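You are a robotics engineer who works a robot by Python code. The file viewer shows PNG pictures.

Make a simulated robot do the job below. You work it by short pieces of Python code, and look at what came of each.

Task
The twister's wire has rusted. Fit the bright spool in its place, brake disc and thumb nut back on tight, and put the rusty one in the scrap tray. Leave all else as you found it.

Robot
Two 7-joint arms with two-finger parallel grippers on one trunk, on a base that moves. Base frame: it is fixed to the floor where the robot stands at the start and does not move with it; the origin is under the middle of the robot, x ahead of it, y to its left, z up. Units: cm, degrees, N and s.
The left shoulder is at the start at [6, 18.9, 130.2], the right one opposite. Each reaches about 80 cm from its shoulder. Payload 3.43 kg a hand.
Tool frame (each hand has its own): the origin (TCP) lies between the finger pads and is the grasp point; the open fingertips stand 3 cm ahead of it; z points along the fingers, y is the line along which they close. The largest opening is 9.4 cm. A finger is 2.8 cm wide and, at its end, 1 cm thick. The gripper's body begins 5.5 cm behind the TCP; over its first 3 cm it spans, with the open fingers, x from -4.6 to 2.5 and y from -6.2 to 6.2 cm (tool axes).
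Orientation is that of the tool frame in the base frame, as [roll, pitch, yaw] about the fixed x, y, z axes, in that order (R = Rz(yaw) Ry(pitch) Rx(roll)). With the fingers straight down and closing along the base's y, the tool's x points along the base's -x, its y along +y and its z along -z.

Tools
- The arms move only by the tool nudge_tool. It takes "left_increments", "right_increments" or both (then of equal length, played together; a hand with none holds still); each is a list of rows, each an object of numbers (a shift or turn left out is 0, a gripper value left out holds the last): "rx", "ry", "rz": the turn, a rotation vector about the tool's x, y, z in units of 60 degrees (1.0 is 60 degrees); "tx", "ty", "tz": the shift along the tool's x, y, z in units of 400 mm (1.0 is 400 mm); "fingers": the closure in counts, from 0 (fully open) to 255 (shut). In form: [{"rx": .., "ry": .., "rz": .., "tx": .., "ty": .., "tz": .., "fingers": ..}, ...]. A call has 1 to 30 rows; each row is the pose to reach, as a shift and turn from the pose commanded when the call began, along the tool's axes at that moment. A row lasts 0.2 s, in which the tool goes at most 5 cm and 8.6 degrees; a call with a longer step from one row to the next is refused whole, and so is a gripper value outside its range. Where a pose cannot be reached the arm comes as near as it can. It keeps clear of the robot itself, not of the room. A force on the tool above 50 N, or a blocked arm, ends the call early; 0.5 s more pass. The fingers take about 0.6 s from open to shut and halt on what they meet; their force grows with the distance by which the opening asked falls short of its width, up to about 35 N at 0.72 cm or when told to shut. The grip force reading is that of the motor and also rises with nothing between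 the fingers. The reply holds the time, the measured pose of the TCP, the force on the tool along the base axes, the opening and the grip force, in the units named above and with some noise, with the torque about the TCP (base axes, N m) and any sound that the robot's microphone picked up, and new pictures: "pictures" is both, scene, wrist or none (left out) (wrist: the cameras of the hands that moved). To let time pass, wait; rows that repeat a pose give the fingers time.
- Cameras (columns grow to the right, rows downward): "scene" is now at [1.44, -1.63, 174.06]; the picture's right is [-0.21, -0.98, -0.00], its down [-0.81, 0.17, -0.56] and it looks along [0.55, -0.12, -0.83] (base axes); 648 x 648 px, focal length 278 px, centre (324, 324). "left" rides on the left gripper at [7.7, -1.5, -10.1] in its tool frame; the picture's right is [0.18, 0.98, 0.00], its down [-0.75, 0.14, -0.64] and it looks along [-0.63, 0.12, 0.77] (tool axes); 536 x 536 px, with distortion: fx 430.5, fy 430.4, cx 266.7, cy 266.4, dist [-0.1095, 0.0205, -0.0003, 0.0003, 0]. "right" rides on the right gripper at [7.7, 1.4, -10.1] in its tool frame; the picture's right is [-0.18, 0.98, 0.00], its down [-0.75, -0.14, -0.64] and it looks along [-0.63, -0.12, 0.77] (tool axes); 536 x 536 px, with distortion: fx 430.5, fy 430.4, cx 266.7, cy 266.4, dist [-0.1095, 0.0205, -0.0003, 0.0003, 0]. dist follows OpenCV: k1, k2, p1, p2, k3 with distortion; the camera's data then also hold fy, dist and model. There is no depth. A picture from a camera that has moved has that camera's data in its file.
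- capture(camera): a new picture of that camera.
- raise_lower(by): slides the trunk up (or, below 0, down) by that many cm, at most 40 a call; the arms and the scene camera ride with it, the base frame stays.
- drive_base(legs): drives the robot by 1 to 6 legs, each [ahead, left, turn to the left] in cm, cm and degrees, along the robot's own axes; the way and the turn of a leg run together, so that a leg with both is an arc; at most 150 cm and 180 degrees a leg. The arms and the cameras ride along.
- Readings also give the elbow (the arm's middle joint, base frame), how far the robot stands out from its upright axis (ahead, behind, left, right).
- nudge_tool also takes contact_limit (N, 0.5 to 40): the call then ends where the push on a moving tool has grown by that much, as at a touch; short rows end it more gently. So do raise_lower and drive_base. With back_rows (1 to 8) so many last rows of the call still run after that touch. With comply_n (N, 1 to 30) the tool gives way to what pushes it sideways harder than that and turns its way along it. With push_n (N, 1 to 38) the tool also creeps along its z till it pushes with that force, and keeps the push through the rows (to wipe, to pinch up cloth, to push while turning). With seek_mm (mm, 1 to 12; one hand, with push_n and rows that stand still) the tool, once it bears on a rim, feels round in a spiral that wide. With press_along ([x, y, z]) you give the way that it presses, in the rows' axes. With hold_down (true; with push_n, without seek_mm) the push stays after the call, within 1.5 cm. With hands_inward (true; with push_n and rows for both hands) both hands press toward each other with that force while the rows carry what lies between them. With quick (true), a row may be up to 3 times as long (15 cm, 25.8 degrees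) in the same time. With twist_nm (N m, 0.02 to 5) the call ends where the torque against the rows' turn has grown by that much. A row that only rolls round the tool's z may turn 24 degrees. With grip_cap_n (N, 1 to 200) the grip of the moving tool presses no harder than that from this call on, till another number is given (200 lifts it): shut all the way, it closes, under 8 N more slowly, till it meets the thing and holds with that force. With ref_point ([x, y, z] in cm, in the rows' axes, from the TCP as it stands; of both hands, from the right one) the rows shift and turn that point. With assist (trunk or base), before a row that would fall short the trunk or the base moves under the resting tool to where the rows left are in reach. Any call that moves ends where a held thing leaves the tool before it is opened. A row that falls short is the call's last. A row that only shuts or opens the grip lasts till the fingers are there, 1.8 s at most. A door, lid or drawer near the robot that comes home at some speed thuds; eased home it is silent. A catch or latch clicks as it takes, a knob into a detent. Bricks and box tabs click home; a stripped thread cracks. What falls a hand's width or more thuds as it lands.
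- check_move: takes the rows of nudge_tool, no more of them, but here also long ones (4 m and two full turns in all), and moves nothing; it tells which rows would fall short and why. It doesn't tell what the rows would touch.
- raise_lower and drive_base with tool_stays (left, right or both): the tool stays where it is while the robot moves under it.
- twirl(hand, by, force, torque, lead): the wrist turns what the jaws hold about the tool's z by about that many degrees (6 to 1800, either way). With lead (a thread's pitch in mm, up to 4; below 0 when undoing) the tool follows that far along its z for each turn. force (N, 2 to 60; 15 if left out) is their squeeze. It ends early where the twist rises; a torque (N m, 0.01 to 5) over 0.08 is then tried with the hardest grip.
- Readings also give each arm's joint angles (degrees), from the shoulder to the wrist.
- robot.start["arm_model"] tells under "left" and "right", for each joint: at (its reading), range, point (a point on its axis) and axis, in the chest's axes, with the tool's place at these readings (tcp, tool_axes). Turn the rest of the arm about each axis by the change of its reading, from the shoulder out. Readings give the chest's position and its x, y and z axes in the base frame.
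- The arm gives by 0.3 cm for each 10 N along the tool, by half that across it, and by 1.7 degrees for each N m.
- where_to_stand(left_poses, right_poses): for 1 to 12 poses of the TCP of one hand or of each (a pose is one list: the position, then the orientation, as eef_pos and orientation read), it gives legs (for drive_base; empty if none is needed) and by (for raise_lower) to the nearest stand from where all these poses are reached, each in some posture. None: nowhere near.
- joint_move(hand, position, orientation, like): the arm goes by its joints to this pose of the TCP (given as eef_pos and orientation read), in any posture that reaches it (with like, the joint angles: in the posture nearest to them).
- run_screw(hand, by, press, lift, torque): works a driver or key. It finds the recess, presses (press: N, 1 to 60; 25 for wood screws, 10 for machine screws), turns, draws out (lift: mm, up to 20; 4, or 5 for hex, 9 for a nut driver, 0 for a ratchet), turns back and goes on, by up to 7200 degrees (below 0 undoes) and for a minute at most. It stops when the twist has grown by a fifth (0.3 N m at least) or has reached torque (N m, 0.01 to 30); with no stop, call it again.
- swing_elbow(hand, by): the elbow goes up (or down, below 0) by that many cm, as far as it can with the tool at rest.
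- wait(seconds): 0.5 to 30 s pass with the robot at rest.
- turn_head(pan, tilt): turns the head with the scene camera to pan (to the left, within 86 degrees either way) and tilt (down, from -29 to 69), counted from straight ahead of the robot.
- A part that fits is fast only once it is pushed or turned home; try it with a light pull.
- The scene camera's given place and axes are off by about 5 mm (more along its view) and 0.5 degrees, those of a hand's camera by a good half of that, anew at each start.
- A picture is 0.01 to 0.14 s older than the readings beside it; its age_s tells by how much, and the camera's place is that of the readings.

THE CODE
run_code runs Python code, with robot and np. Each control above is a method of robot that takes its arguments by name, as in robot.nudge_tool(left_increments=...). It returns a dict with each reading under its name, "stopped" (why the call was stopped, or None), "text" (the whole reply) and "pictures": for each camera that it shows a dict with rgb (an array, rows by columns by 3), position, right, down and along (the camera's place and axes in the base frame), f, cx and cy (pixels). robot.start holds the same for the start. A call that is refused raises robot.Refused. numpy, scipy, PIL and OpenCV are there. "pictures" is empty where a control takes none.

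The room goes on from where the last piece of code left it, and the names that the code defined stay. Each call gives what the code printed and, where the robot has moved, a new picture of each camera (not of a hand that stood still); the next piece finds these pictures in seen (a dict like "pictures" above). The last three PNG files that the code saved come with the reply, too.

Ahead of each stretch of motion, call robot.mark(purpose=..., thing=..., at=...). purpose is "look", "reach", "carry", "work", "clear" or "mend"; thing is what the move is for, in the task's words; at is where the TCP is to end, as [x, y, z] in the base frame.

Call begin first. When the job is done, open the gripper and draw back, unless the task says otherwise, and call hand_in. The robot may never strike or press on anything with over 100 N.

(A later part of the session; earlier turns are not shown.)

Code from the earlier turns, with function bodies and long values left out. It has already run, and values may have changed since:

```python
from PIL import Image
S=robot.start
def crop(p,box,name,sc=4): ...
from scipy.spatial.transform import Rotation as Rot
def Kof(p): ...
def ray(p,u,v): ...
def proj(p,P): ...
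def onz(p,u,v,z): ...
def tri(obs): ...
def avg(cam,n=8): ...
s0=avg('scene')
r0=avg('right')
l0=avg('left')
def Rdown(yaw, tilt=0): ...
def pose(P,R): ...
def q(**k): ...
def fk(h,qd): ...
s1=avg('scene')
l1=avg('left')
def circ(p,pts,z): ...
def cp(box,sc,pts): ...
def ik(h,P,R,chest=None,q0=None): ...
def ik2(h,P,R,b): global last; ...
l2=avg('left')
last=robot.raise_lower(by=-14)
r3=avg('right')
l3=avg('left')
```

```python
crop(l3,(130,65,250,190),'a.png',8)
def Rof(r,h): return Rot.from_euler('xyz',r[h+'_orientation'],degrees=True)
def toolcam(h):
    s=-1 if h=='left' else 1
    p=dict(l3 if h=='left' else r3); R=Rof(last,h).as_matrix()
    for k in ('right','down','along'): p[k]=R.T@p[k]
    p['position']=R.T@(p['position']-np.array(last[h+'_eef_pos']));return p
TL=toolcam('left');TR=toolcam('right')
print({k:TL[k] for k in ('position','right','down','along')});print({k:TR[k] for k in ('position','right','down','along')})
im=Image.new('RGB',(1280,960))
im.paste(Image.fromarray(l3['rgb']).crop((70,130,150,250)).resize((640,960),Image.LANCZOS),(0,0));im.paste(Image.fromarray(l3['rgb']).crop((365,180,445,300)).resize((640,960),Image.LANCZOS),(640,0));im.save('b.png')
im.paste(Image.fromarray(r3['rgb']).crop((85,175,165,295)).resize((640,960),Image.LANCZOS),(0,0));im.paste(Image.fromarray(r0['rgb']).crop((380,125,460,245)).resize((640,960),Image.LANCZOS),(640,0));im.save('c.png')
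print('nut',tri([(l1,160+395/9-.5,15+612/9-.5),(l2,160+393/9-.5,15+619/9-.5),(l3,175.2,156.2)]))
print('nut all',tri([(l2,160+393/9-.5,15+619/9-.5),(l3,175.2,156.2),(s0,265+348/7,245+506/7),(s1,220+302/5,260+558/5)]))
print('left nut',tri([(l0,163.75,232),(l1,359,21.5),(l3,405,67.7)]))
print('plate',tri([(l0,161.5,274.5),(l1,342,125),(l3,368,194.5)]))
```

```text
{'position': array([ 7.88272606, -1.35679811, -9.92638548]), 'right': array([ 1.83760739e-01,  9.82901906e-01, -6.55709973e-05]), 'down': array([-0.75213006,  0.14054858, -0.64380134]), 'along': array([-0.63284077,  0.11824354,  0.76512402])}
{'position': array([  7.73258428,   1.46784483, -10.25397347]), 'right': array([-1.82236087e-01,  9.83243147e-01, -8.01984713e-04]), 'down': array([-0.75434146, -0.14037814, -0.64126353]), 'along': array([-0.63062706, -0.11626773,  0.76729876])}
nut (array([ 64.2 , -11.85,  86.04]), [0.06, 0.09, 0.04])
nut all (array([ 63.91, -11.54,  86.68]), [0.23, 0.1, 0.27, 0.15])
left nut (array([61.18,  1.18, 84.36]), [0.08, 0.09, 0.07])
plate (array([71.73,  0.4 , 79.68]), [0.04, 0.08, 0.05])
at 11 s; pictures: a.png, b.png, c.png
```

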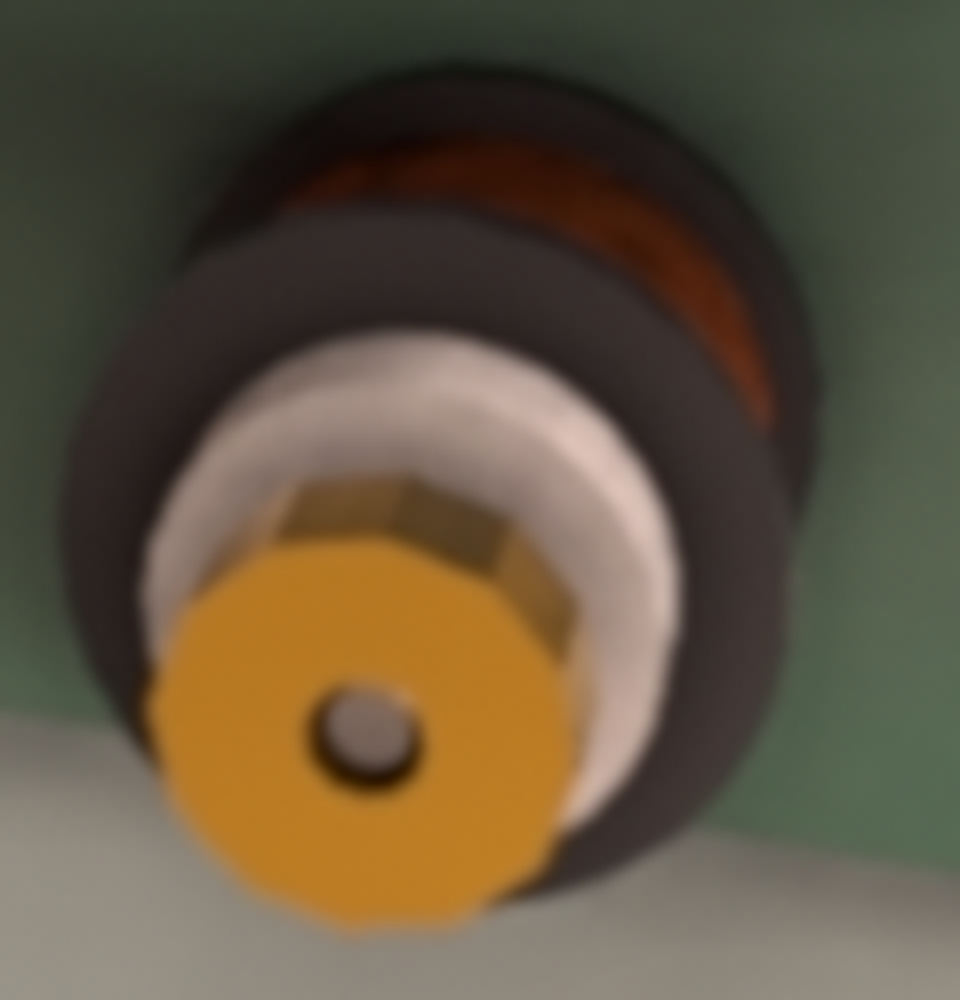

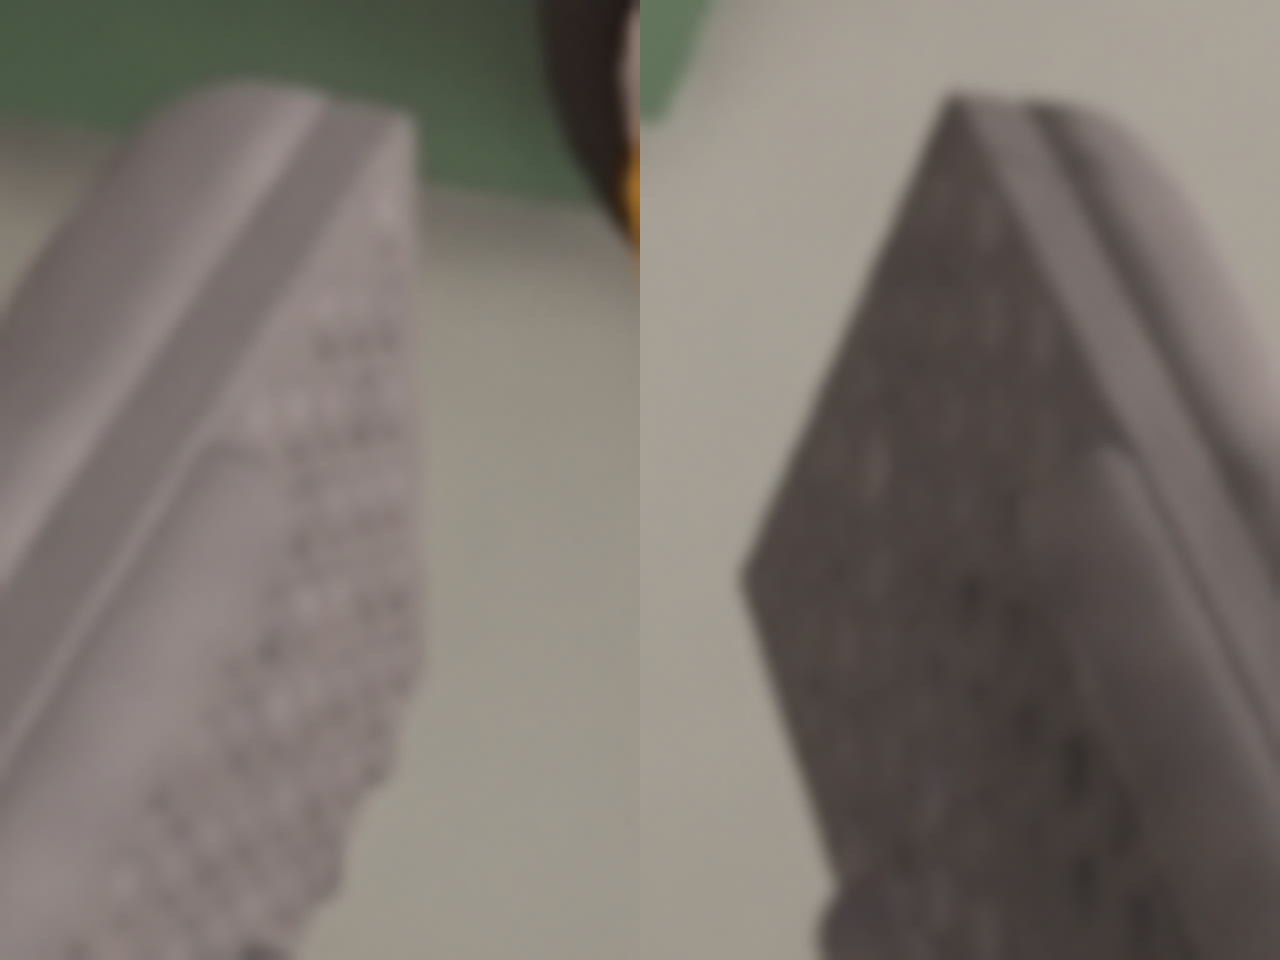

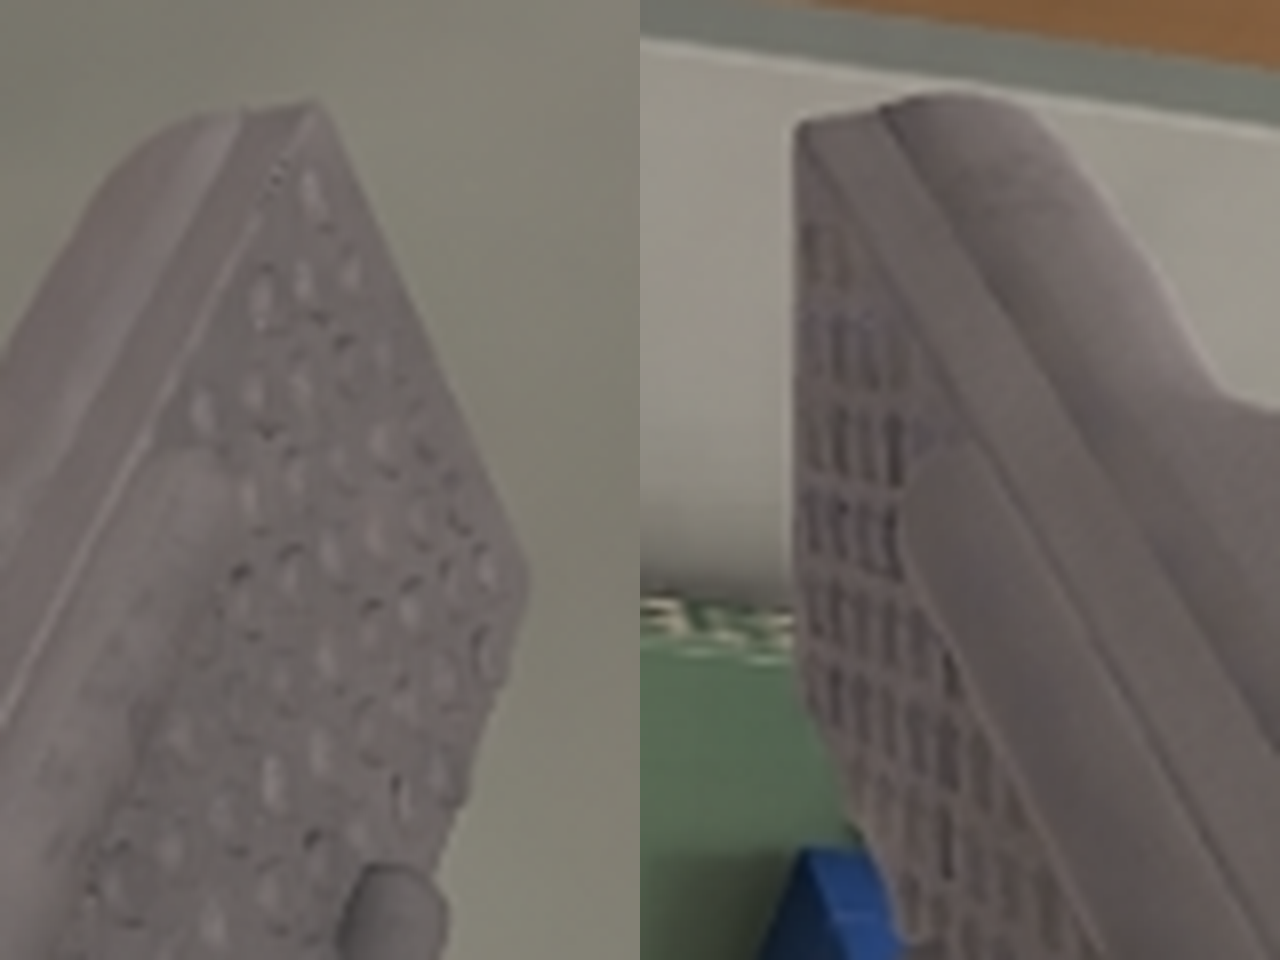

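```python
def orth(p):
    M=np.stack([p['right'],p['down'],p['along']],1);U,_,V=np.linalg.svd(M);M=U@V
    p['right'],p['down'],p['along']=M.T;return p
def toolcam0(h):
    p=dict(S['pictures'][h]); R=Rof(S,h).as_matrix()
    for k in ('right','down','along'): p[k]=R.T@p[k]
    p['position']=R.T@(p['position']-np.array(S[h+'_eef_pos']));return orth(p)
TL=toolcam0('left');TR=toolcam0('right')
for t in (TL,TR): print({k:t[k].round(4) for k in ('position','right','down','along')})
FL=cp((70,130),8,[(416,116),(427,665)])+cp((365,180),8,[(948-640,88),(738-640,578)])
FR=cp((85,175),8,[(318,98),(532,575)])+cp((380,125),8,[(793-640,123),(797-640,680)])
for t,F in ((TL,FL),(TR,FR)):
    for z in (2.7,3,3.3):
        P=np.array([onz(t,u,v,z) for u,v in F]);print(z,P[:,:2].round(2).tolist(),P.mean(0).round(2),'w',(P[2:,1].mean()-P[:2,1].mean()).round(2))
B=(130,65)
nut=cp(B,8,[(148,712),(185,612),(272,545),(385,536),(490,580),(558,668),(578,770),(545,865),(460,925),(350,935),(250,890)])
for z in (85.8,86,86.3): print('nut',z,circ(l3,nut,z),'hole',circ(l3,cp(B,8,[(306,735),(426,745),(368,798),(365,680)]),z))
nb=cp(B,8,[(296,482),(406,472),(510,515),(577,600)])
for z in (84.6,84.8,85,85.2): print('nut bottom',z,[(onz(l3,*a,z)-onz(l3,*b,86))[:2].round(2) for a,b in zip(nb,nut[2:6])])
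for z in (84,84.3,84.6,85): print('disc top',z,circ(l3,cp(B,8,[(400,385),(540,430),(640,535),(668,640),(640,755),(580,820),(142,610),(200,470),(290,405)]),z))
for z in (83,83.3,83.6,84): print('disc bot',z,circ(l3,cp(B,8,[(410,328),(560,380),(650,480),(682,590),(270,365),(180,460)]),z),'flange',circ(l3,cp(B,8,[(60,520),(95,690),(790,590),(730,790),(600,885),(520,903)]),z))
for z in (79,79.3,79.6,80): print('low',z,circ(l3,cp(B,8,[(470,62),(650,110),(780,240),(822,390),(300,112),(195,225)]),z))
```

```text
{'position': array([ 7.8074, -1.47  , -9.9664]), 'right': array([ 1.842e-01,  9.829e-01, -9.000e-04]), 'down': array([-0.7531,  0.1406, -0.6427]), 'along': array([-0.6316,  0.119 ,  0.7661])}
{'position': array([  7.8277,   1.43  , -10.1464]), 'right': array([-1.851e-01,  9.827e-01,  9.000e-04]), 'down': array([-0.7538, -0.1414, -0.6417]), 'along': array([-0.6305, -0.1195,  0.7669])}
2.7 [[1.48, -4.93], [-1.13, -4.93], [1.51, 4.42], [-1.17, 4.43]] [ 0.17 -0.25  2.7 ] w 9.36
3 [[1.33, -5.02], [-1.35, -5.02], [1.36, 4.56], [-1.38, 4.57]] [-0.01 -0.23  3.  ] w 9.58
3.3 [[1.18, -5.1], [-1.56, -5.1], [1.21, 4.7], [-1.59, 4.71]] [-0.19 -0.2   3.3 ] w 9.8
2.7 [[1.65, -4.7], [-0.96, -4.68], [1.64, 4.51], [-1.02, 4.52]] [ 0.33 -0.09  2.7 ] w 9.21
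3 [[1.51, -4.84], [-1.16, -4.83], [1.49, 4.58], [-1.22, 4.6]] [ 0.15 -0.12  3.  ] w 9.42
3.3 [[1.36, -4.99], [-1.37, -4.97], [1.35, 4.65], [-1.43, 4.67]] [-0.02 -0.16  3.3 ] w 9.64
nut 85.8 (array([ 64.388, -11.892,   1.549]), np.float64(0.03)) hole (array([ 64.37 , -11.883,   0.443]), np.float64(0.015))
nut 86 (array([ 64.299, -11.837,   1.535]), np.float64(0.029)) hole (array([ 64.281, -11.829,   0.439]), np.float64(0.015))
nut 86.3 (array([ 64.165, -11.755,   1.515]), np.float64(0.029)) hole (array([ 64.148, -11.747,   0.433]), np.float64(0.015))
nut bottom 84.6 [array([ 0.09, -0.11]), array([ 0.08, -0.1 ]), array([ 0.09, -0.07]), array([ 0.09, -0.05])]
nut bottom 84.8 [array([ 0.01, -0.06]), array([ 0.01, -0.05]), array([ 0.01, -0.02]), array([ 0.01, -0.01])]
nut bottom 85 [array([-0.06, -0.  ]), array([-0.07,  0.  ]), array([-0.06,  0.02]), array([-0.07,  0.03])]
nut bottom 85.2 [array([-0.13,  0.05]), array([-0.14,  0.05]), array([-0.14,  0.06]), array([-0.15,  0.07])]
disc top 84 (array([ 64.385, -11.867,   1.955]), np.float64(0.05))
disc top 84.3 (array([ 64.262, -11.792,   1.931]), np.float64(0.049))
disc top 84.6 (array([ 64.138, -11.716,   1.907]), np.float64(0.049))
disc top 85 (array([ 63.973, -11.616,   1.875]), np.float64(0.048))
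disc bot 83 (array([ 64.387, -11.914,   2.024]), np.float64(0.017)) flange (array([ 64.383, -11.888,   2.85 ]), np.float64(0.033))
disc bot 83.3 (array([ 64.268, -11.841,   2.   ]), np.float64(0.017)) flange (array([ 64.265, -11.815,   2.816]), np.float64(0.033))
disc bot 83.6 (array([ 64.149, -11.768,   1.976]), np.float64(0.016)) flange (array([ 64.146, -11.742,   2.783]), np.float64(0.032))
disc bot 84 (array([ 63.991, -11.671,   1.944]), np.float64(0.016)) flange (array([ 63.988, -11.645,   2.738]), np.float64(0.032))
low 79 (array([ 64.337, -11.868,   2.854]), np.float64(0.018))
low 79.3 (array([ 64.234, -11.805,   2.825]), np.float64(0.018))
low 79.6 (array([ 64.132, -11.743,   2.796]), np.float64(0.018))
low 80 (array([ 63.996, -11.659,   2.757]), np.float64(0.017))
at 11 s; pictures: none, as the robot has not moved
```

```python
print([robot.capture(camera='left')['pictures']['left']['position'].tolist() for i in range(4)])
TC={'left':TL,'right':TR}
OFF={'left':np.array([-0.12,0.245,0.22]),'right':np.array([-0.15,0.12,0.0])}
def fix(p,h):
    # picture with the mount corrected by the fingertip check
    p=orth(dict(p));t=TC[h]
    R=np.stack([p['right'],p['down'],p['along']],1)@np.stack([t['right'],t['down'],t['along']],1).T
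    p['tcp']=p['position']-R@t['position'];p['R']=Rot.from_matrix(R)
    p['position']=p['position']+R@OFF[h];return p
def look(h,n=6): return fix(avg(h,n),h)
def cnt(w): return float(np.clip(255*(1-w/9.4),0,255))
def cur(h): return np.array(last[h+'_eef_pos'],float),Rof(last,h)
def row(P0,R0,P,R,f=None):
    t=R0.inv().apply(np.array(P)-P0)/40;rv=(R0.inv()*R).as_rotvec(degrees=True)/60
    d=dict(tx=float(t[0]),ty=float(t[1]),tz=float(t[2]),rx=float(rv[0]),ry=float(rv[1]),rz=float(rv[2]))
    if f is not None:d['fingers']=f
    return d
from scipy.spatial.transform import Slerp
def path(h,wps,w=None,step=3.2,ang=7.0,blend=2.0,wfrom=0.0,start=None,nmin=2):
    P0,R0=cur(h) if start is None else start
    Ps=[P0]+[np.array(p,float) for p,_ in wps];Rs=[R0]+[r for _,r in wps]
    c=[0]
    for i in range(len(wps)):
        c.append(c[-1]+max(np.linalg.norm(Ps[i+1]-Ps[i])/step,np.degrees((Rs[i].inv()*Rs[i+1]).magnitude())/ang,1e-3))
    c=np.array(c);L=c[-1];sl=Slerp(c,Rot.concatenate(Rs));Ps=np.array(Ps)
    n=max(nmin,int(np.ceil(L+1.1)));v=np.ones(n);v[0]=.5;v[-1]=.4
    ss=np.cumsum(v)/v.sum()*L;ss[-1]=L;rows=[]
    for s in ss:
        b=min(blend/step,s,L-s);xs=np.linspace(s-b,s+b,9)
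        P=np.array([np.interp(xs,c,Ps[:,k]).mean() for k in range(3)])
        rows.append(row(P0,R0,P,sl(min(s,L)),cnt(w) if (w is not None and s>=wfrom*L) else None))
    return rows
def brief(r,h):
    print('t',r['time'],'pos',r[h+'_eef_pos'],'ori',r[h+'_orientation'],'F',r[h+'_force'],'M',r[h+'_torque'],'w',r[h+'_gripper_width'],'g',r[h+'_grip_force'],'q',r[h+'_joint angles'])
    tail=r['text'].split('head pan, tilt')[-1].split('\n')[1:]
    print('   ',r['stopped'],tail,[l for l in r['text'].split('\n') if 'sound' in l or 'heard' in l])
def run(h,rows,**k):
    global last
    last=robot.nudge_tool(**{h+'_increments':rows},**k);brief(last,h);return last
def go(h,wps,w=None,kw={},**k): return run(h,path(h,wps,w,**k),**kw)
lf=fix(l3,'left');c,_=circ(lf,nut,85.78);print(c,lf['tcp'])
angs=np.array([np.degrees(np.arctan2(*(onz(lf,*a,85.78)[:2]-c[:2])[::-1])) for a in nut]);print(angs.round(1))
va=np.degrees(np.angle(np.exp(1j*np.radians(angs*12)).mean()))/12;print('vertex',va)
yawN=((va+15)+17+15)%30-15-17;print('yaw',yawN)
robot.mark(purpose='reach',thing='thumb nut',at=[c[0],c[1],87.5])
go('left',[((c[0],c[1],90.3),Rdown(yawN))],w=4.6)
l4=look('left');crop(l4,(130,80,400,350),'a.png',4)
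```

```text
[[54.31, -5.72, 108.45], [54.31, -5.72, 108.45], [54.31, -5.72, 108.45], [54.31, -5.72, 108.45]]
[ 64.482 -11.634   1.535] [62.15336265 -6.48344237 98.43280388]
[-105.5 -137.2 -168.6  162.1  133.9  105.    75.1   44.4   13.4  -17.3
  -46.7]
vertex 13.502687286544452
yaw -31.49731271345555
t 12.9 pos [64.36, -11.35, 90.28] ori [-180.0, -0.1, 148.3] F [-0.4, 0.1, -0.6] M [-0.02, 0.0, -0.02] w 4.66 g 0.1 q [-35.6, 47.5, 16.1, 81.1, -0.1, 35.2, -1.1]
    None ['stops so far: 1'] []
at 13 s; pictures: scene, left, a.png
```

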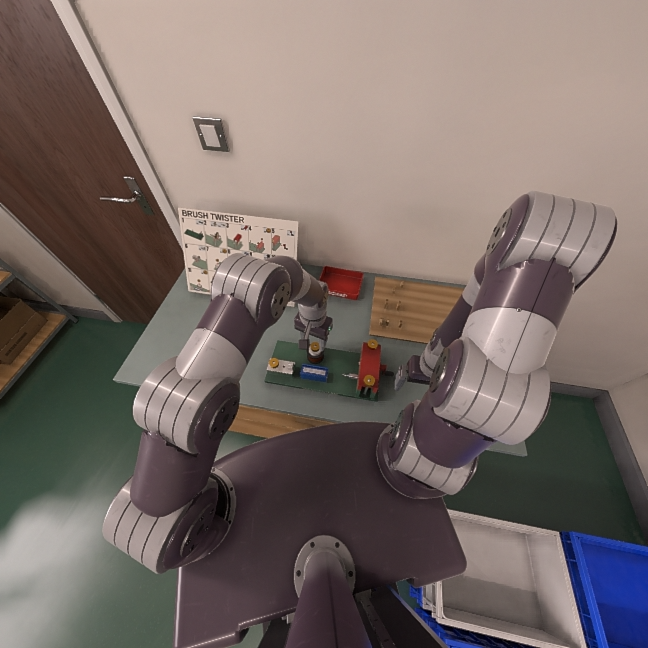

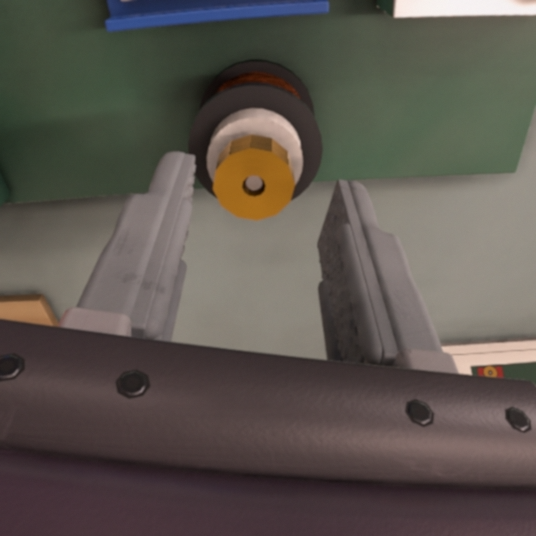

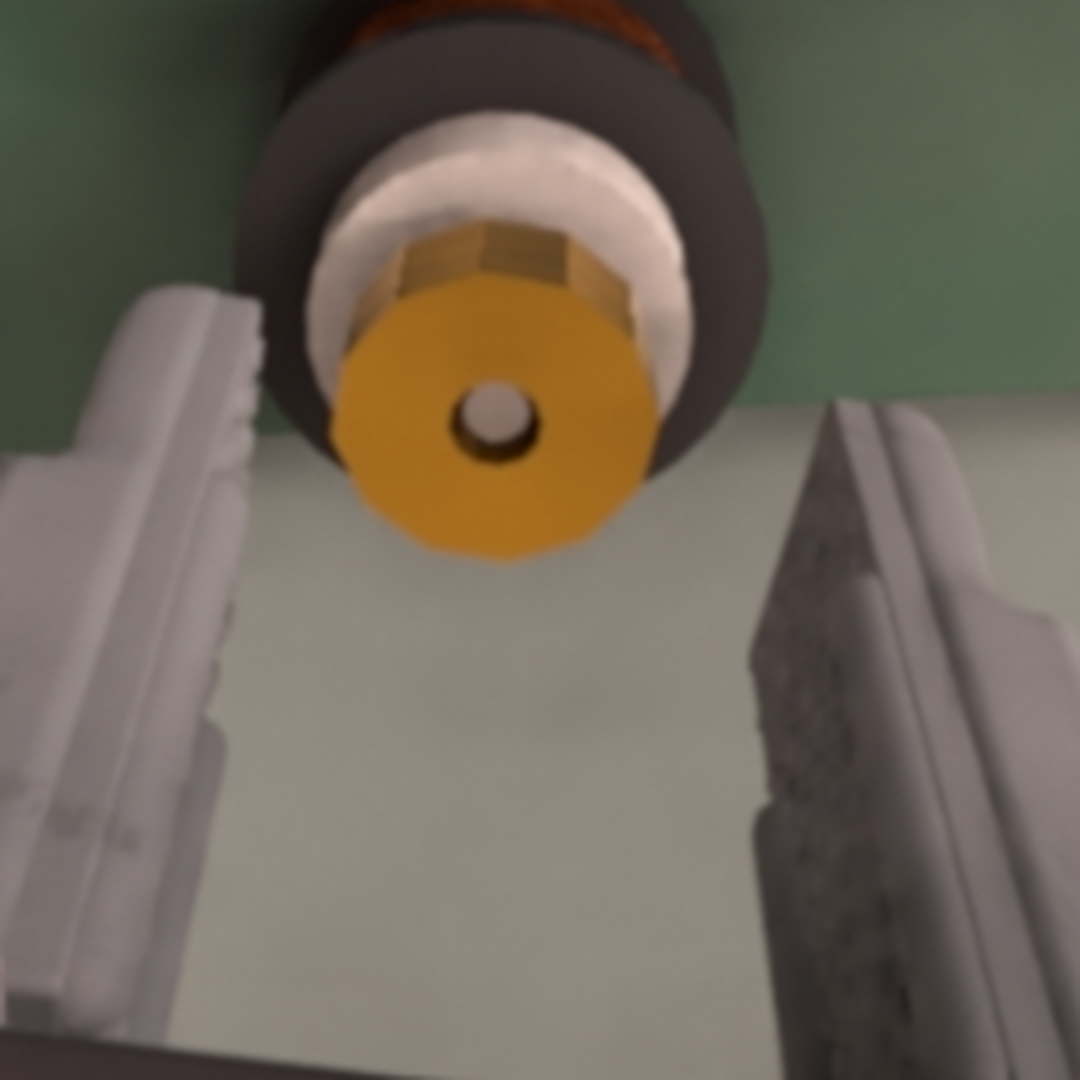

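```python
NOM={'left':np.array([7.74,-1.455,-10.1]),'right':np.array([7.74,1.445,-10.1])}
TRUE={'left':np.array([7.69,-1.225,-9.75]),'right':np.array([7.68,1.55,-10.15])}
l4raw=avg('left',6)
def fix(p,h):
    p=orth(dict(p));t=TC[h]
    R=np.stack([p['right'],p['down'],p['along']],1)@np.stack([t['right'],t['down'],t['along']],1).T
    p['tcp']=p['position']-R@NOM[h];p['R']=Rot.from_matrix(R)
    p['position']=p['tcp']+R@TRUE[h];return p
l4=fix(l4raw,'left');lf=fix(l3,'left')
print(l4['tcp'],last['left_eef_pos'],l4['R'].as_euler('xyz',degrees=True))
def fkw(r,h):
    C=np.array(r['chest axes']).T;p,R,_=fk(h,r[h+'_joint angles']);return (C@p+r['chest position']).round(2)
print(fkw(last,'left'))
B=(130,80)
nut4=cp(B,4,[(330,432),(345,355),(398,297),(482,272),(566,285),(634,338),(660,413),(645,487),(588,540),(508,563),(427,549),(362,503)])
print('hole',tri([(fix(l1,'left'),160+395/9-.5,15+612/9-.5),(fix(l2,'left'),160+393/9-.5,15+619/9-.5),(lf,175.25,156.9),(l4,*cp(B,4,[(495,421)])[0])]))
V=np.array([tri([(lf,*a),(l4,*b)])[0] for a,b in zip(nut,nut4)]);print(V)
for z in (85.4,85.6,85.8,86): print(z,circ(lf,nut,z),circ(l4,nut4,z))
t=dict(TL);t['position']=TRUE['left']
print([onz(t,*a,3).round(2) for a in cp(B,4,[(262,299),(835,398),(749,662)])])
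```

```text
[ 64.2947976  -11.44824558  90.14879848] [64.36, -11.35, 90.28] [-1.79953647e+02 -7.42935303e-02  1.48308134e+02]
[ 64.25 -11.4   90.33]
hole (array([ 64.26, -11.64,  85.87]), [0.06, 0.08, 0.08, 0.09])
[[ 65.08 -14.03  83.15]
 [ 64.8  -13.88  81.92]
 [ 64.33 -13.02  81.98]
 [ 63.93 -11.81  83.11]
 [ 64.15 -10.96  83.64]
 [ 64.47 -10.39  84.66]
 [ 65.18 -10.36  84.92]
 [ 65.86 -10.75  85.02]
 [ 66.33 -11.52  84.9 ]
 [ 66.34 -12.4   84.84]
 [ 65.82 -13.06  84.95]]
85.4 (array([ 64.521, -11.696,   1.552]), np.float64(0.03)) (array([ 64.532, -11.845,   1.581]), np.float64(0.018))
85.6 (array([ 64.432, -11.642,   1.539]), np.float64(0.029)) (array([ 64.43 , -11.798,   1.559]), np.float64(0.018))
85.8 (array([ 64.343, -11.587,   1.525]), np.float64(0.029)) (array([ 64.328, -11.751,   1.537]), np.float64(0.018))
86 (array([ 64.254, -11.533,   1.511]), np.float64(0.029)) (array([ 64.226, -11.704,   1.516]), np.float64(0.017))
[array([ 1.36, -2.36,  3.  ]), array([1.34, 2.4 , 3.  ]), array([-1.46,  2.39,  3.  ])]
at 13 s; pictures: none, as the robot has not moved
```

```python
go('left',[((64.28,-11.73,87.5),Rdown(yawN))],start=(l4['tcp'],l4['R']),step=1.5)
l5=look('left');crop(l5,(130,80,400,350),'a.png',4);print(l5['tcp'],fkw(last,'left'))
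```

```text
t 13.9 pos [64.3, -11.88, 87.44] ori [179.7, 0.2, 148.8] F [0.1, 0.4, 0.5] M [0.0, -0.04, -0.03] w 4.66 g 0.1 q [-36.1, 51.0, 17.0, 79.1, -0.5, 32.6, 0.3]
    None ['stops so far: 1'] []
[ 64.23991006 -11.66248013  87.51281255] [ 64.18 -11.73  87.62]
at 14 s; pictures: scene, left, a.png
```

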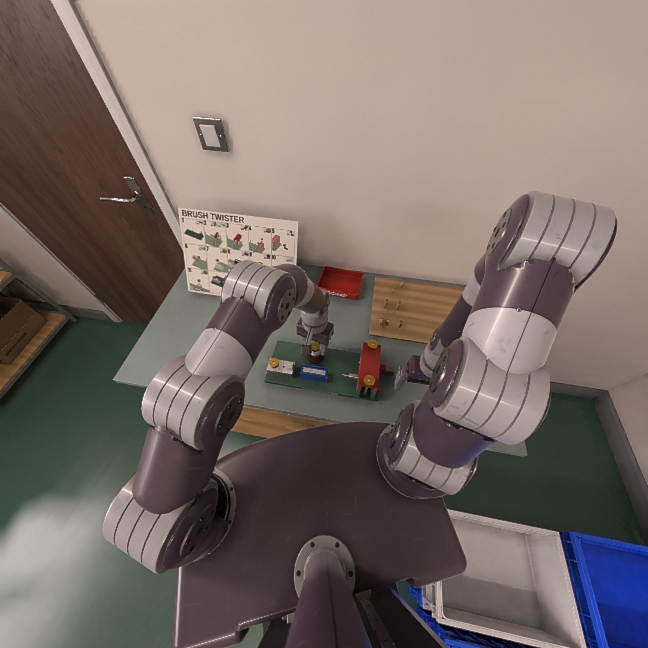

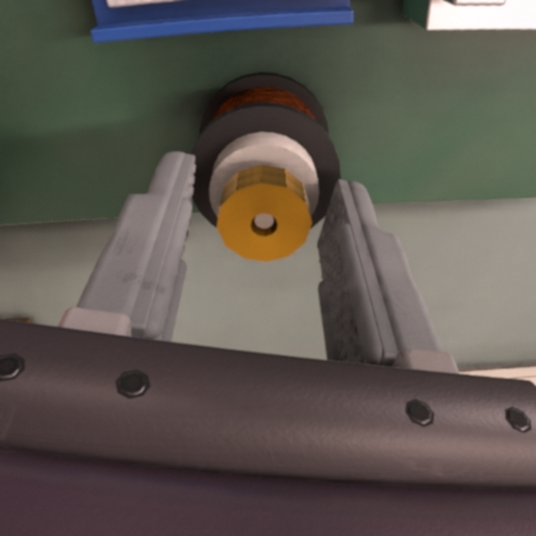

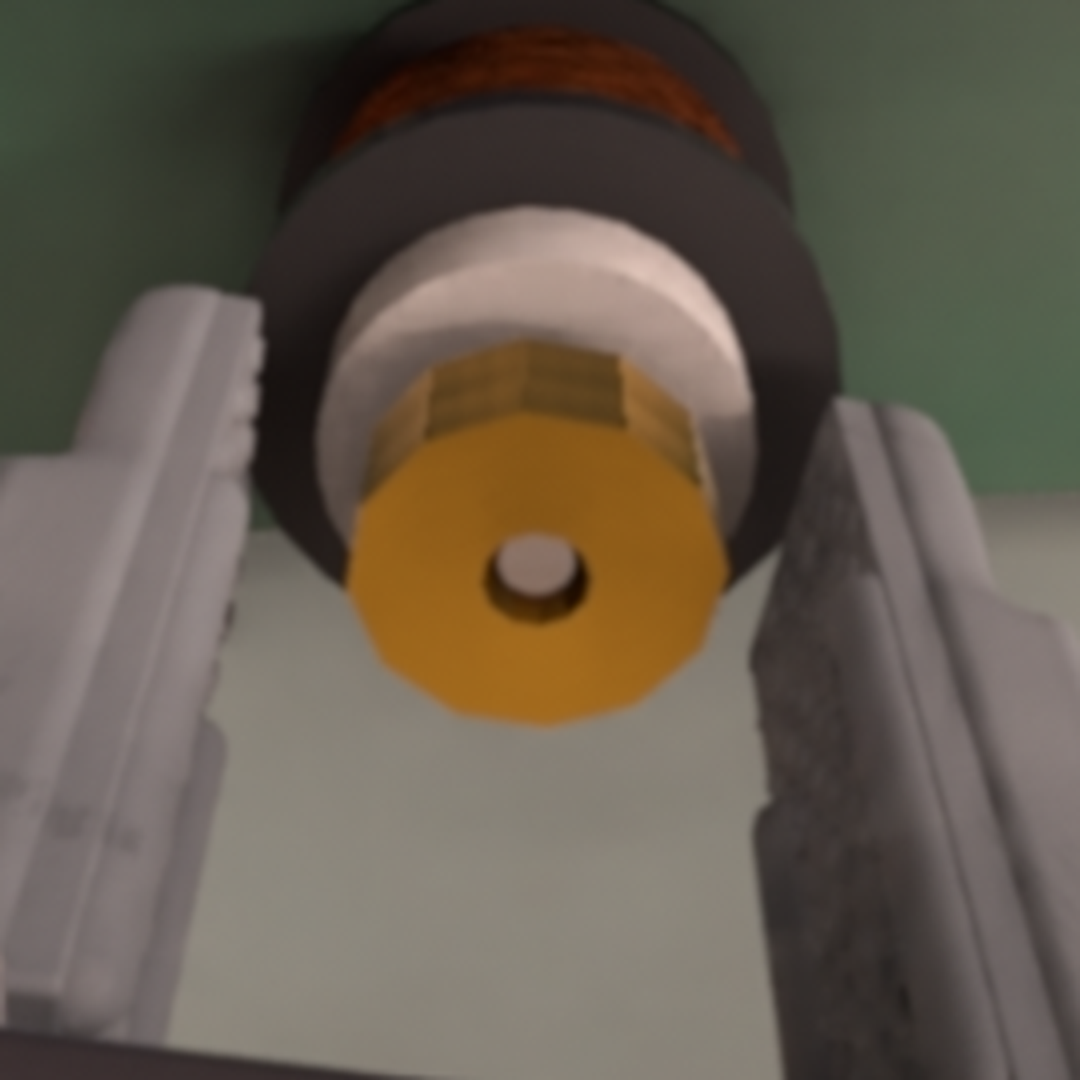

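```python
TT={h:dict(TC[h],position=TRUE[h]) for h in TC}
nut5=cp(B,4,[(346,592),(361,505),(425,441),(522,414),(624,428),(701,488),(731,572),(708,652),(638,705),(547,729),(456,714),(382,665)])
for z in (1.2,1.4,1.6,1.8,2.0): print(z,circ(TT['left'],nut5,z))
nb5=cp(B,4,[(370,430),(431,367),(525,339),(620,354),(692,412)])
for z in (2.6,2.8,3.0): print('bottom',z,np.mean([(onz(TT['left'],*a,z)-onz(TT['left'],*b,1.6))[:2] for a,b in zip(nb5,nut5[1:6])],0).round(2))
for z in (3.2,3.4,3.6): print('disc top',z,circ(TT['left'],cp(B,4,[(316,445),(335,370),(420,285),(535,257),(650,290),(730,360),(757,450),(745,520),(335,515)]),z))
for z in (4.2,4.4,4.6): print('disc bot',z,circ(TT['left'],cp(B,4,[(350,310),(430,235),(535,206),(640,232),(720,305)]),z),circ(TT['left'],cp(B,4,[(255,285),(340,165),(535,101),(720,155),(820,290),(840,380),(760,565),(310,562)]),z))
for z in (1.6,1.8,2.0): print('stud',z,circ(TT['left'],cp(B,4,[(497,565),(575,565),(536,597),(510,588),(563,588)]),z))
```

```text
1.2 (array([0.285, 0.086, 1.478]), np.float64(0.03))
1.4 (array([0.149, 0.11 , 1.505]), np.float64(0.031))
1.6 (array([0.014, 0.134, 1.532]), np.float64(0.031))
1.8 (array([-0.121,  0.158,  1.559]), np.float64(0.032))
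2.0 (array([-0.256,  0.182,  1.586]), np.float64(0.033))
bottom 2.6 [ 0.1  -0.02]
bottom 2.8 [-0. -0.]
bottom 3.0 [-0.11  0.01]
disc top 3.2 (array([0.143, 0.099, 1.899]), np.float64(0.035))
disc top 3.4 (array([0.027, 0.119, 1.928]), np.float64(0.036))
disc top 3.6 (array([-0.09 ,  0.14 ,  1.957]), np.float64(0.036))
disc bot 4.2 (array([0.167, 0.089, 1.889]), np.float64(0.012)) (array([0.168, 0.079, 2.772]), np.float64(0.054))
disc bot 4.4 (array([0.059, 0.108, 1.916]), np.float64(0.013)) (array([0.06 , 0.098, 2.811]), np.float64(0.055))
disc bot 4.6 (array([-0.049,  0.126,  1.943]), np.float64(0.013)) (array([-0.047,  0.117,  2.851]), np.float64(0.055))
stud 1.6 (array([0.17 , 0.092, 0.308]), np.float64(0.003))
stud 1.8 (array([0.037, 0.115, 0.314]), np.float64(0.003))
stud 2.0 (array([-0.095,  0.139,  0.319]), np.float64(0.003))
at 14 s; pictures: none, as the robot has not moved
```

```python
run('left',[dict(ty=.12/40,fingers=cnt(3.8)),dict(ty=.12/40,fingers=cnt(2.5))])
l6=look('left');crop(l6,(130,80,400,350),'a.png',4);print(l6['tcp'],fkw(last,'left'))
```

```text
t 14.4 pos [64.28, -11.66, 87.54] ori [179.7, 0.1, 148.8] F [-2.2, -1.2, -0.4] M [-0.02, 0.01, -0.03] w 2.86 g 11.3 q [-35.9, 51.0, 16.9, 79.1, -0.4, 32.8, 0.1]
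    None ['stops so far: 1'] []
[ 64.30755591 -11.65893352  87.51930191] [ 64.21 -11.64  87.69]
at 14 s; pictures: scene, left, a.png
```

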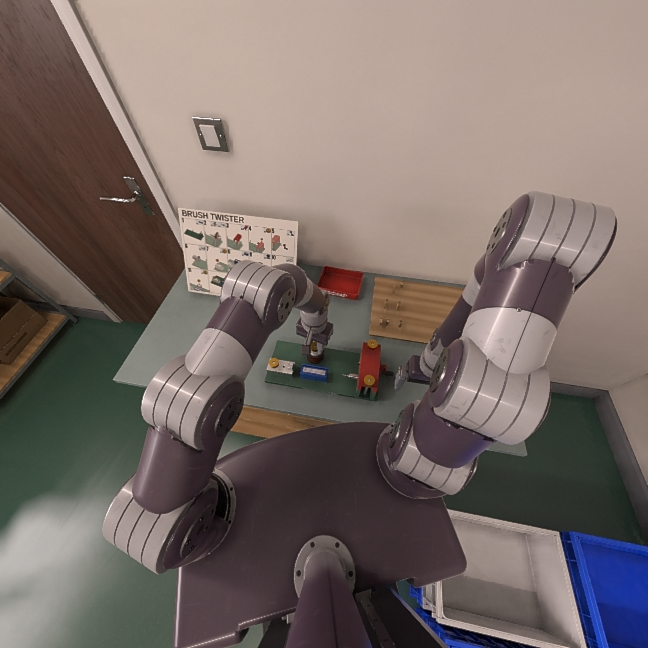

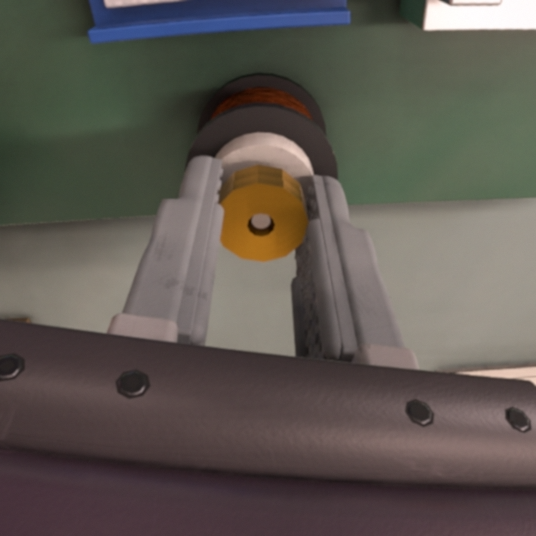

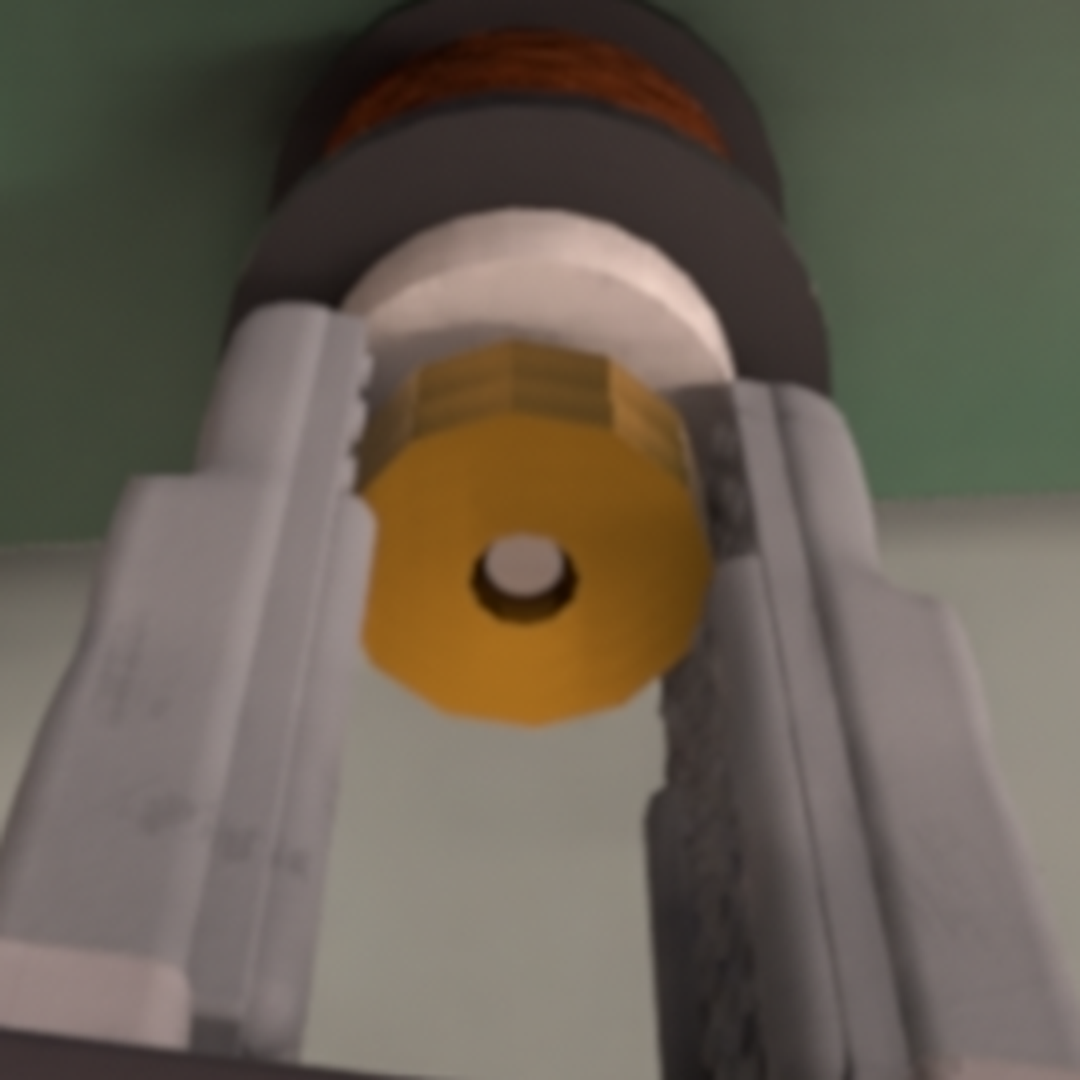

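```python
s6=avg('scene')
robot.mark(purpose='work',thing='thumb nut',at=[64.28,-11.68,87.55])
run('left',[dict(ty=-.03/40,fingers=255)]+[dict(ty=-.03/40,rz=-a/60) for a in (2,5,8,12)],twist_nm=0.9)
l7=look('left');s7=avg('scene');print(l7['tcp'])
im=Image.new('RGB',(1120,1120))
for i,s in enumerate((s6,s7)): im.paste(Image.fromarray(s['rgb']).crop((255,335,395,405)).resize((1120,560),Image.LANCZOS),(0,560*i))
im.save('a.png')
```

```text
t 15.8 pos [64.31, -11.63, 87.54] ori [179.8, -0.1, 160.4] F [-2.1, 2.8, 0.3] M [-0.07, -0.1, -0.07] w 2.86 g 34.3 q [-35.9, 51.2, 16.9, 78.7, -0.3, 33.1, 11.5]
    None ['stops so far: 1'] []
[ 64.29682773 -11.52910396  87.47827347]
at 16 s; pictures: scene, left, a.png
```

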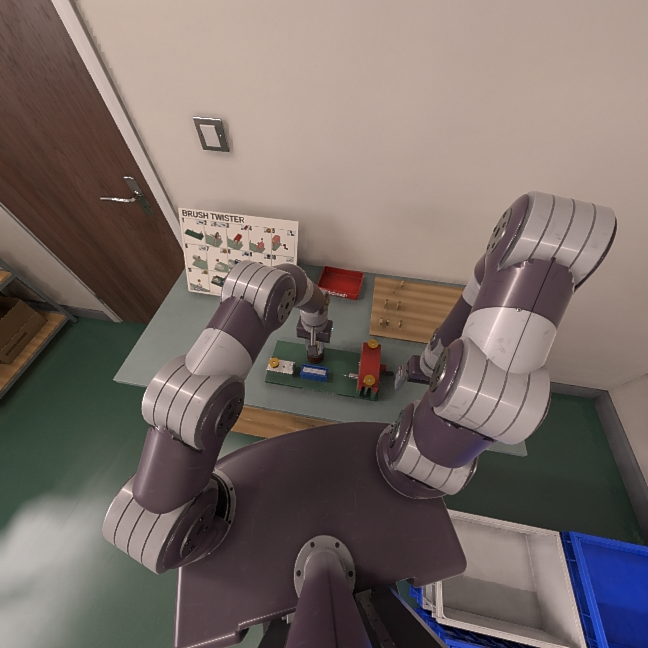

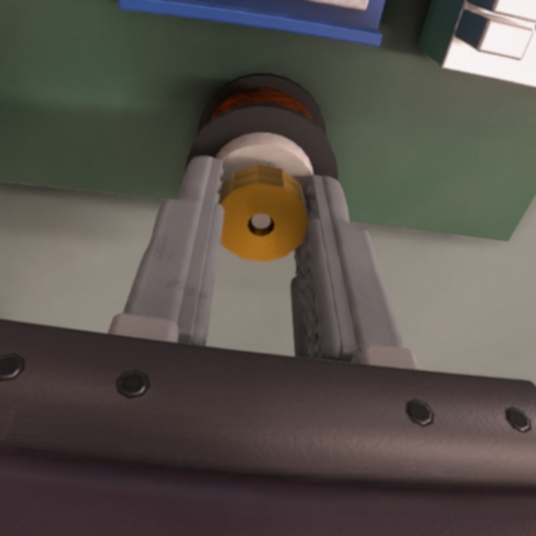

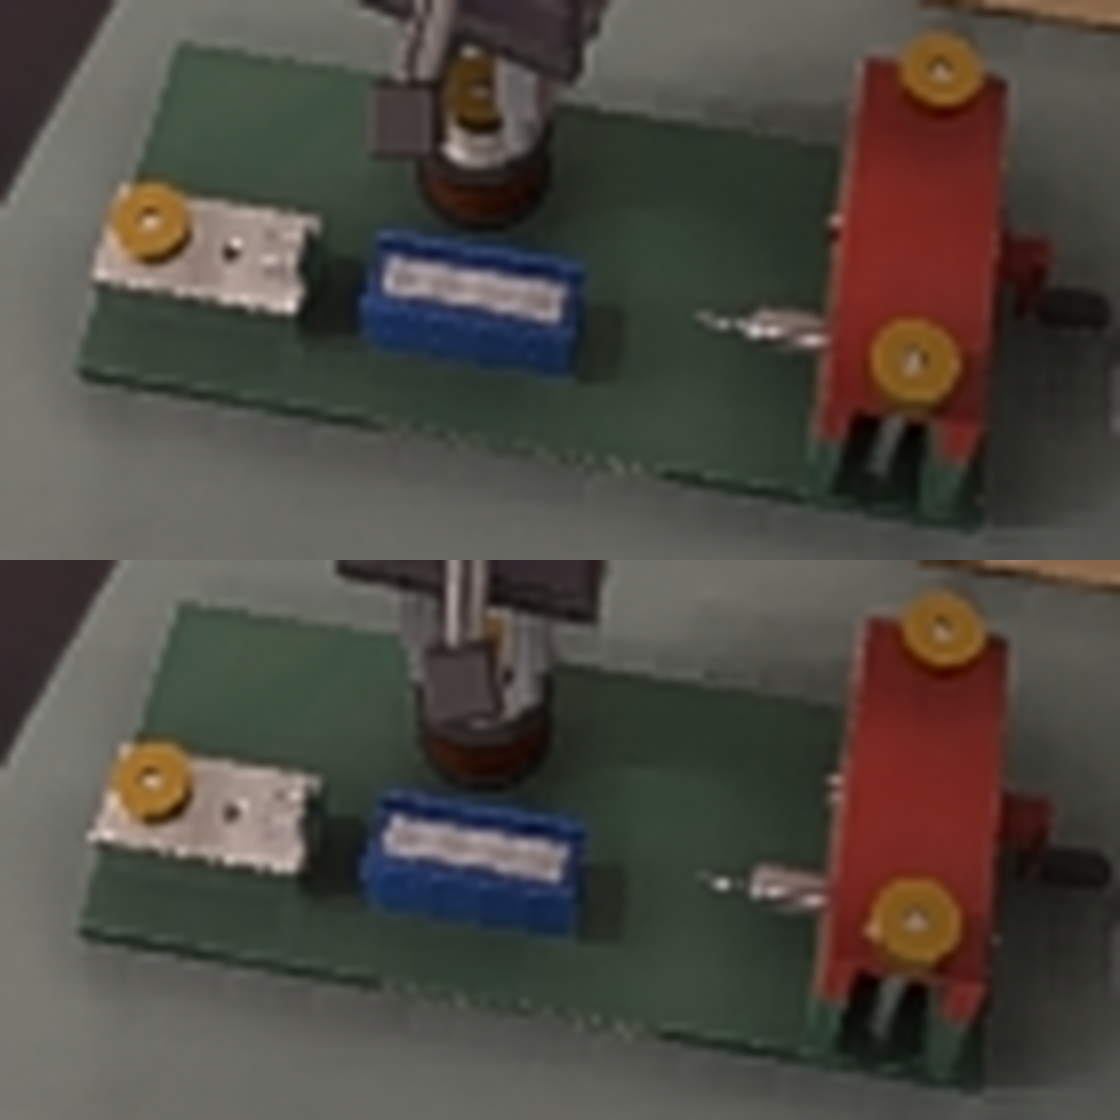

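```python
robot.mark(purpose='work',thing='thumb nut',at=[64.28,-11.65,87.8])
last=robot.twirl(hand='left',by=-720,force=15,torque=0.4,lead=-1.0);print(last['text'])
l8=look('left');crop(l8,(130,80,400,350),'a.png',4);print(l8['tcp'],fkw(last,'left'))
```

```text
time: 45.5
left_eef_pos: [64.22, -11.48, 87.9]
left_orientation: [179.5, 0.3, 161.3]
left_force: [-0.5, 0.3, -0.2]
left_mean force: [0.18, -0.3, -1.82]
left_torque: [0.02, 0.02, 0.0]
left_gripper_width: 4.46
left_grip_force: 0.1
left_joint angles: [-36.0, 46.5, 25.3, 73.9, -1.0, 34.1, 13.0]
left_elbow: [48.37, -2.38, 128.68]
right_eef_pos: [45.25, -36.42, 93.63]
right_orientation: [179.9, -0.1, 163.2]
right_force: [-0.9, -0.7, 0.8]
right_mean force: [0.09, -0.06, -0.31]
right_torque: [0.0, -0.01, -0.02]
right_gripper_width: 9.39
right_grip_force: 0.0
right_joint angles: [36.9, 11.0, 31.2, 136.4, 1.4, 1.5, -16.4]
right_elbow: [41.81, -34.07, 141.09]
trunk travel left (down, up): [-73.4, 25.6]
robot x, y, heading: [20.25, -7.31, 5.2]
stands out: [48.7, 25.6, 27.9, 37.5]
chest position: [20.53, -7.4, 116.19]
chest axes: [[0.9962, 0.087, -0.0012], [-0.087, 0.9962, 0.0011], [0.0013, -0.001, 1.0]]
head pan, tilt: [-12.1, 55.5]
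stops so far: 1
fingers rolled: -720.0
strokes: 6
[ 64.21152609 -11.56650369  87.74113844] [ 64.09 -11.46  87.94]
at 46 s; pictures: scene, left, a.png
```

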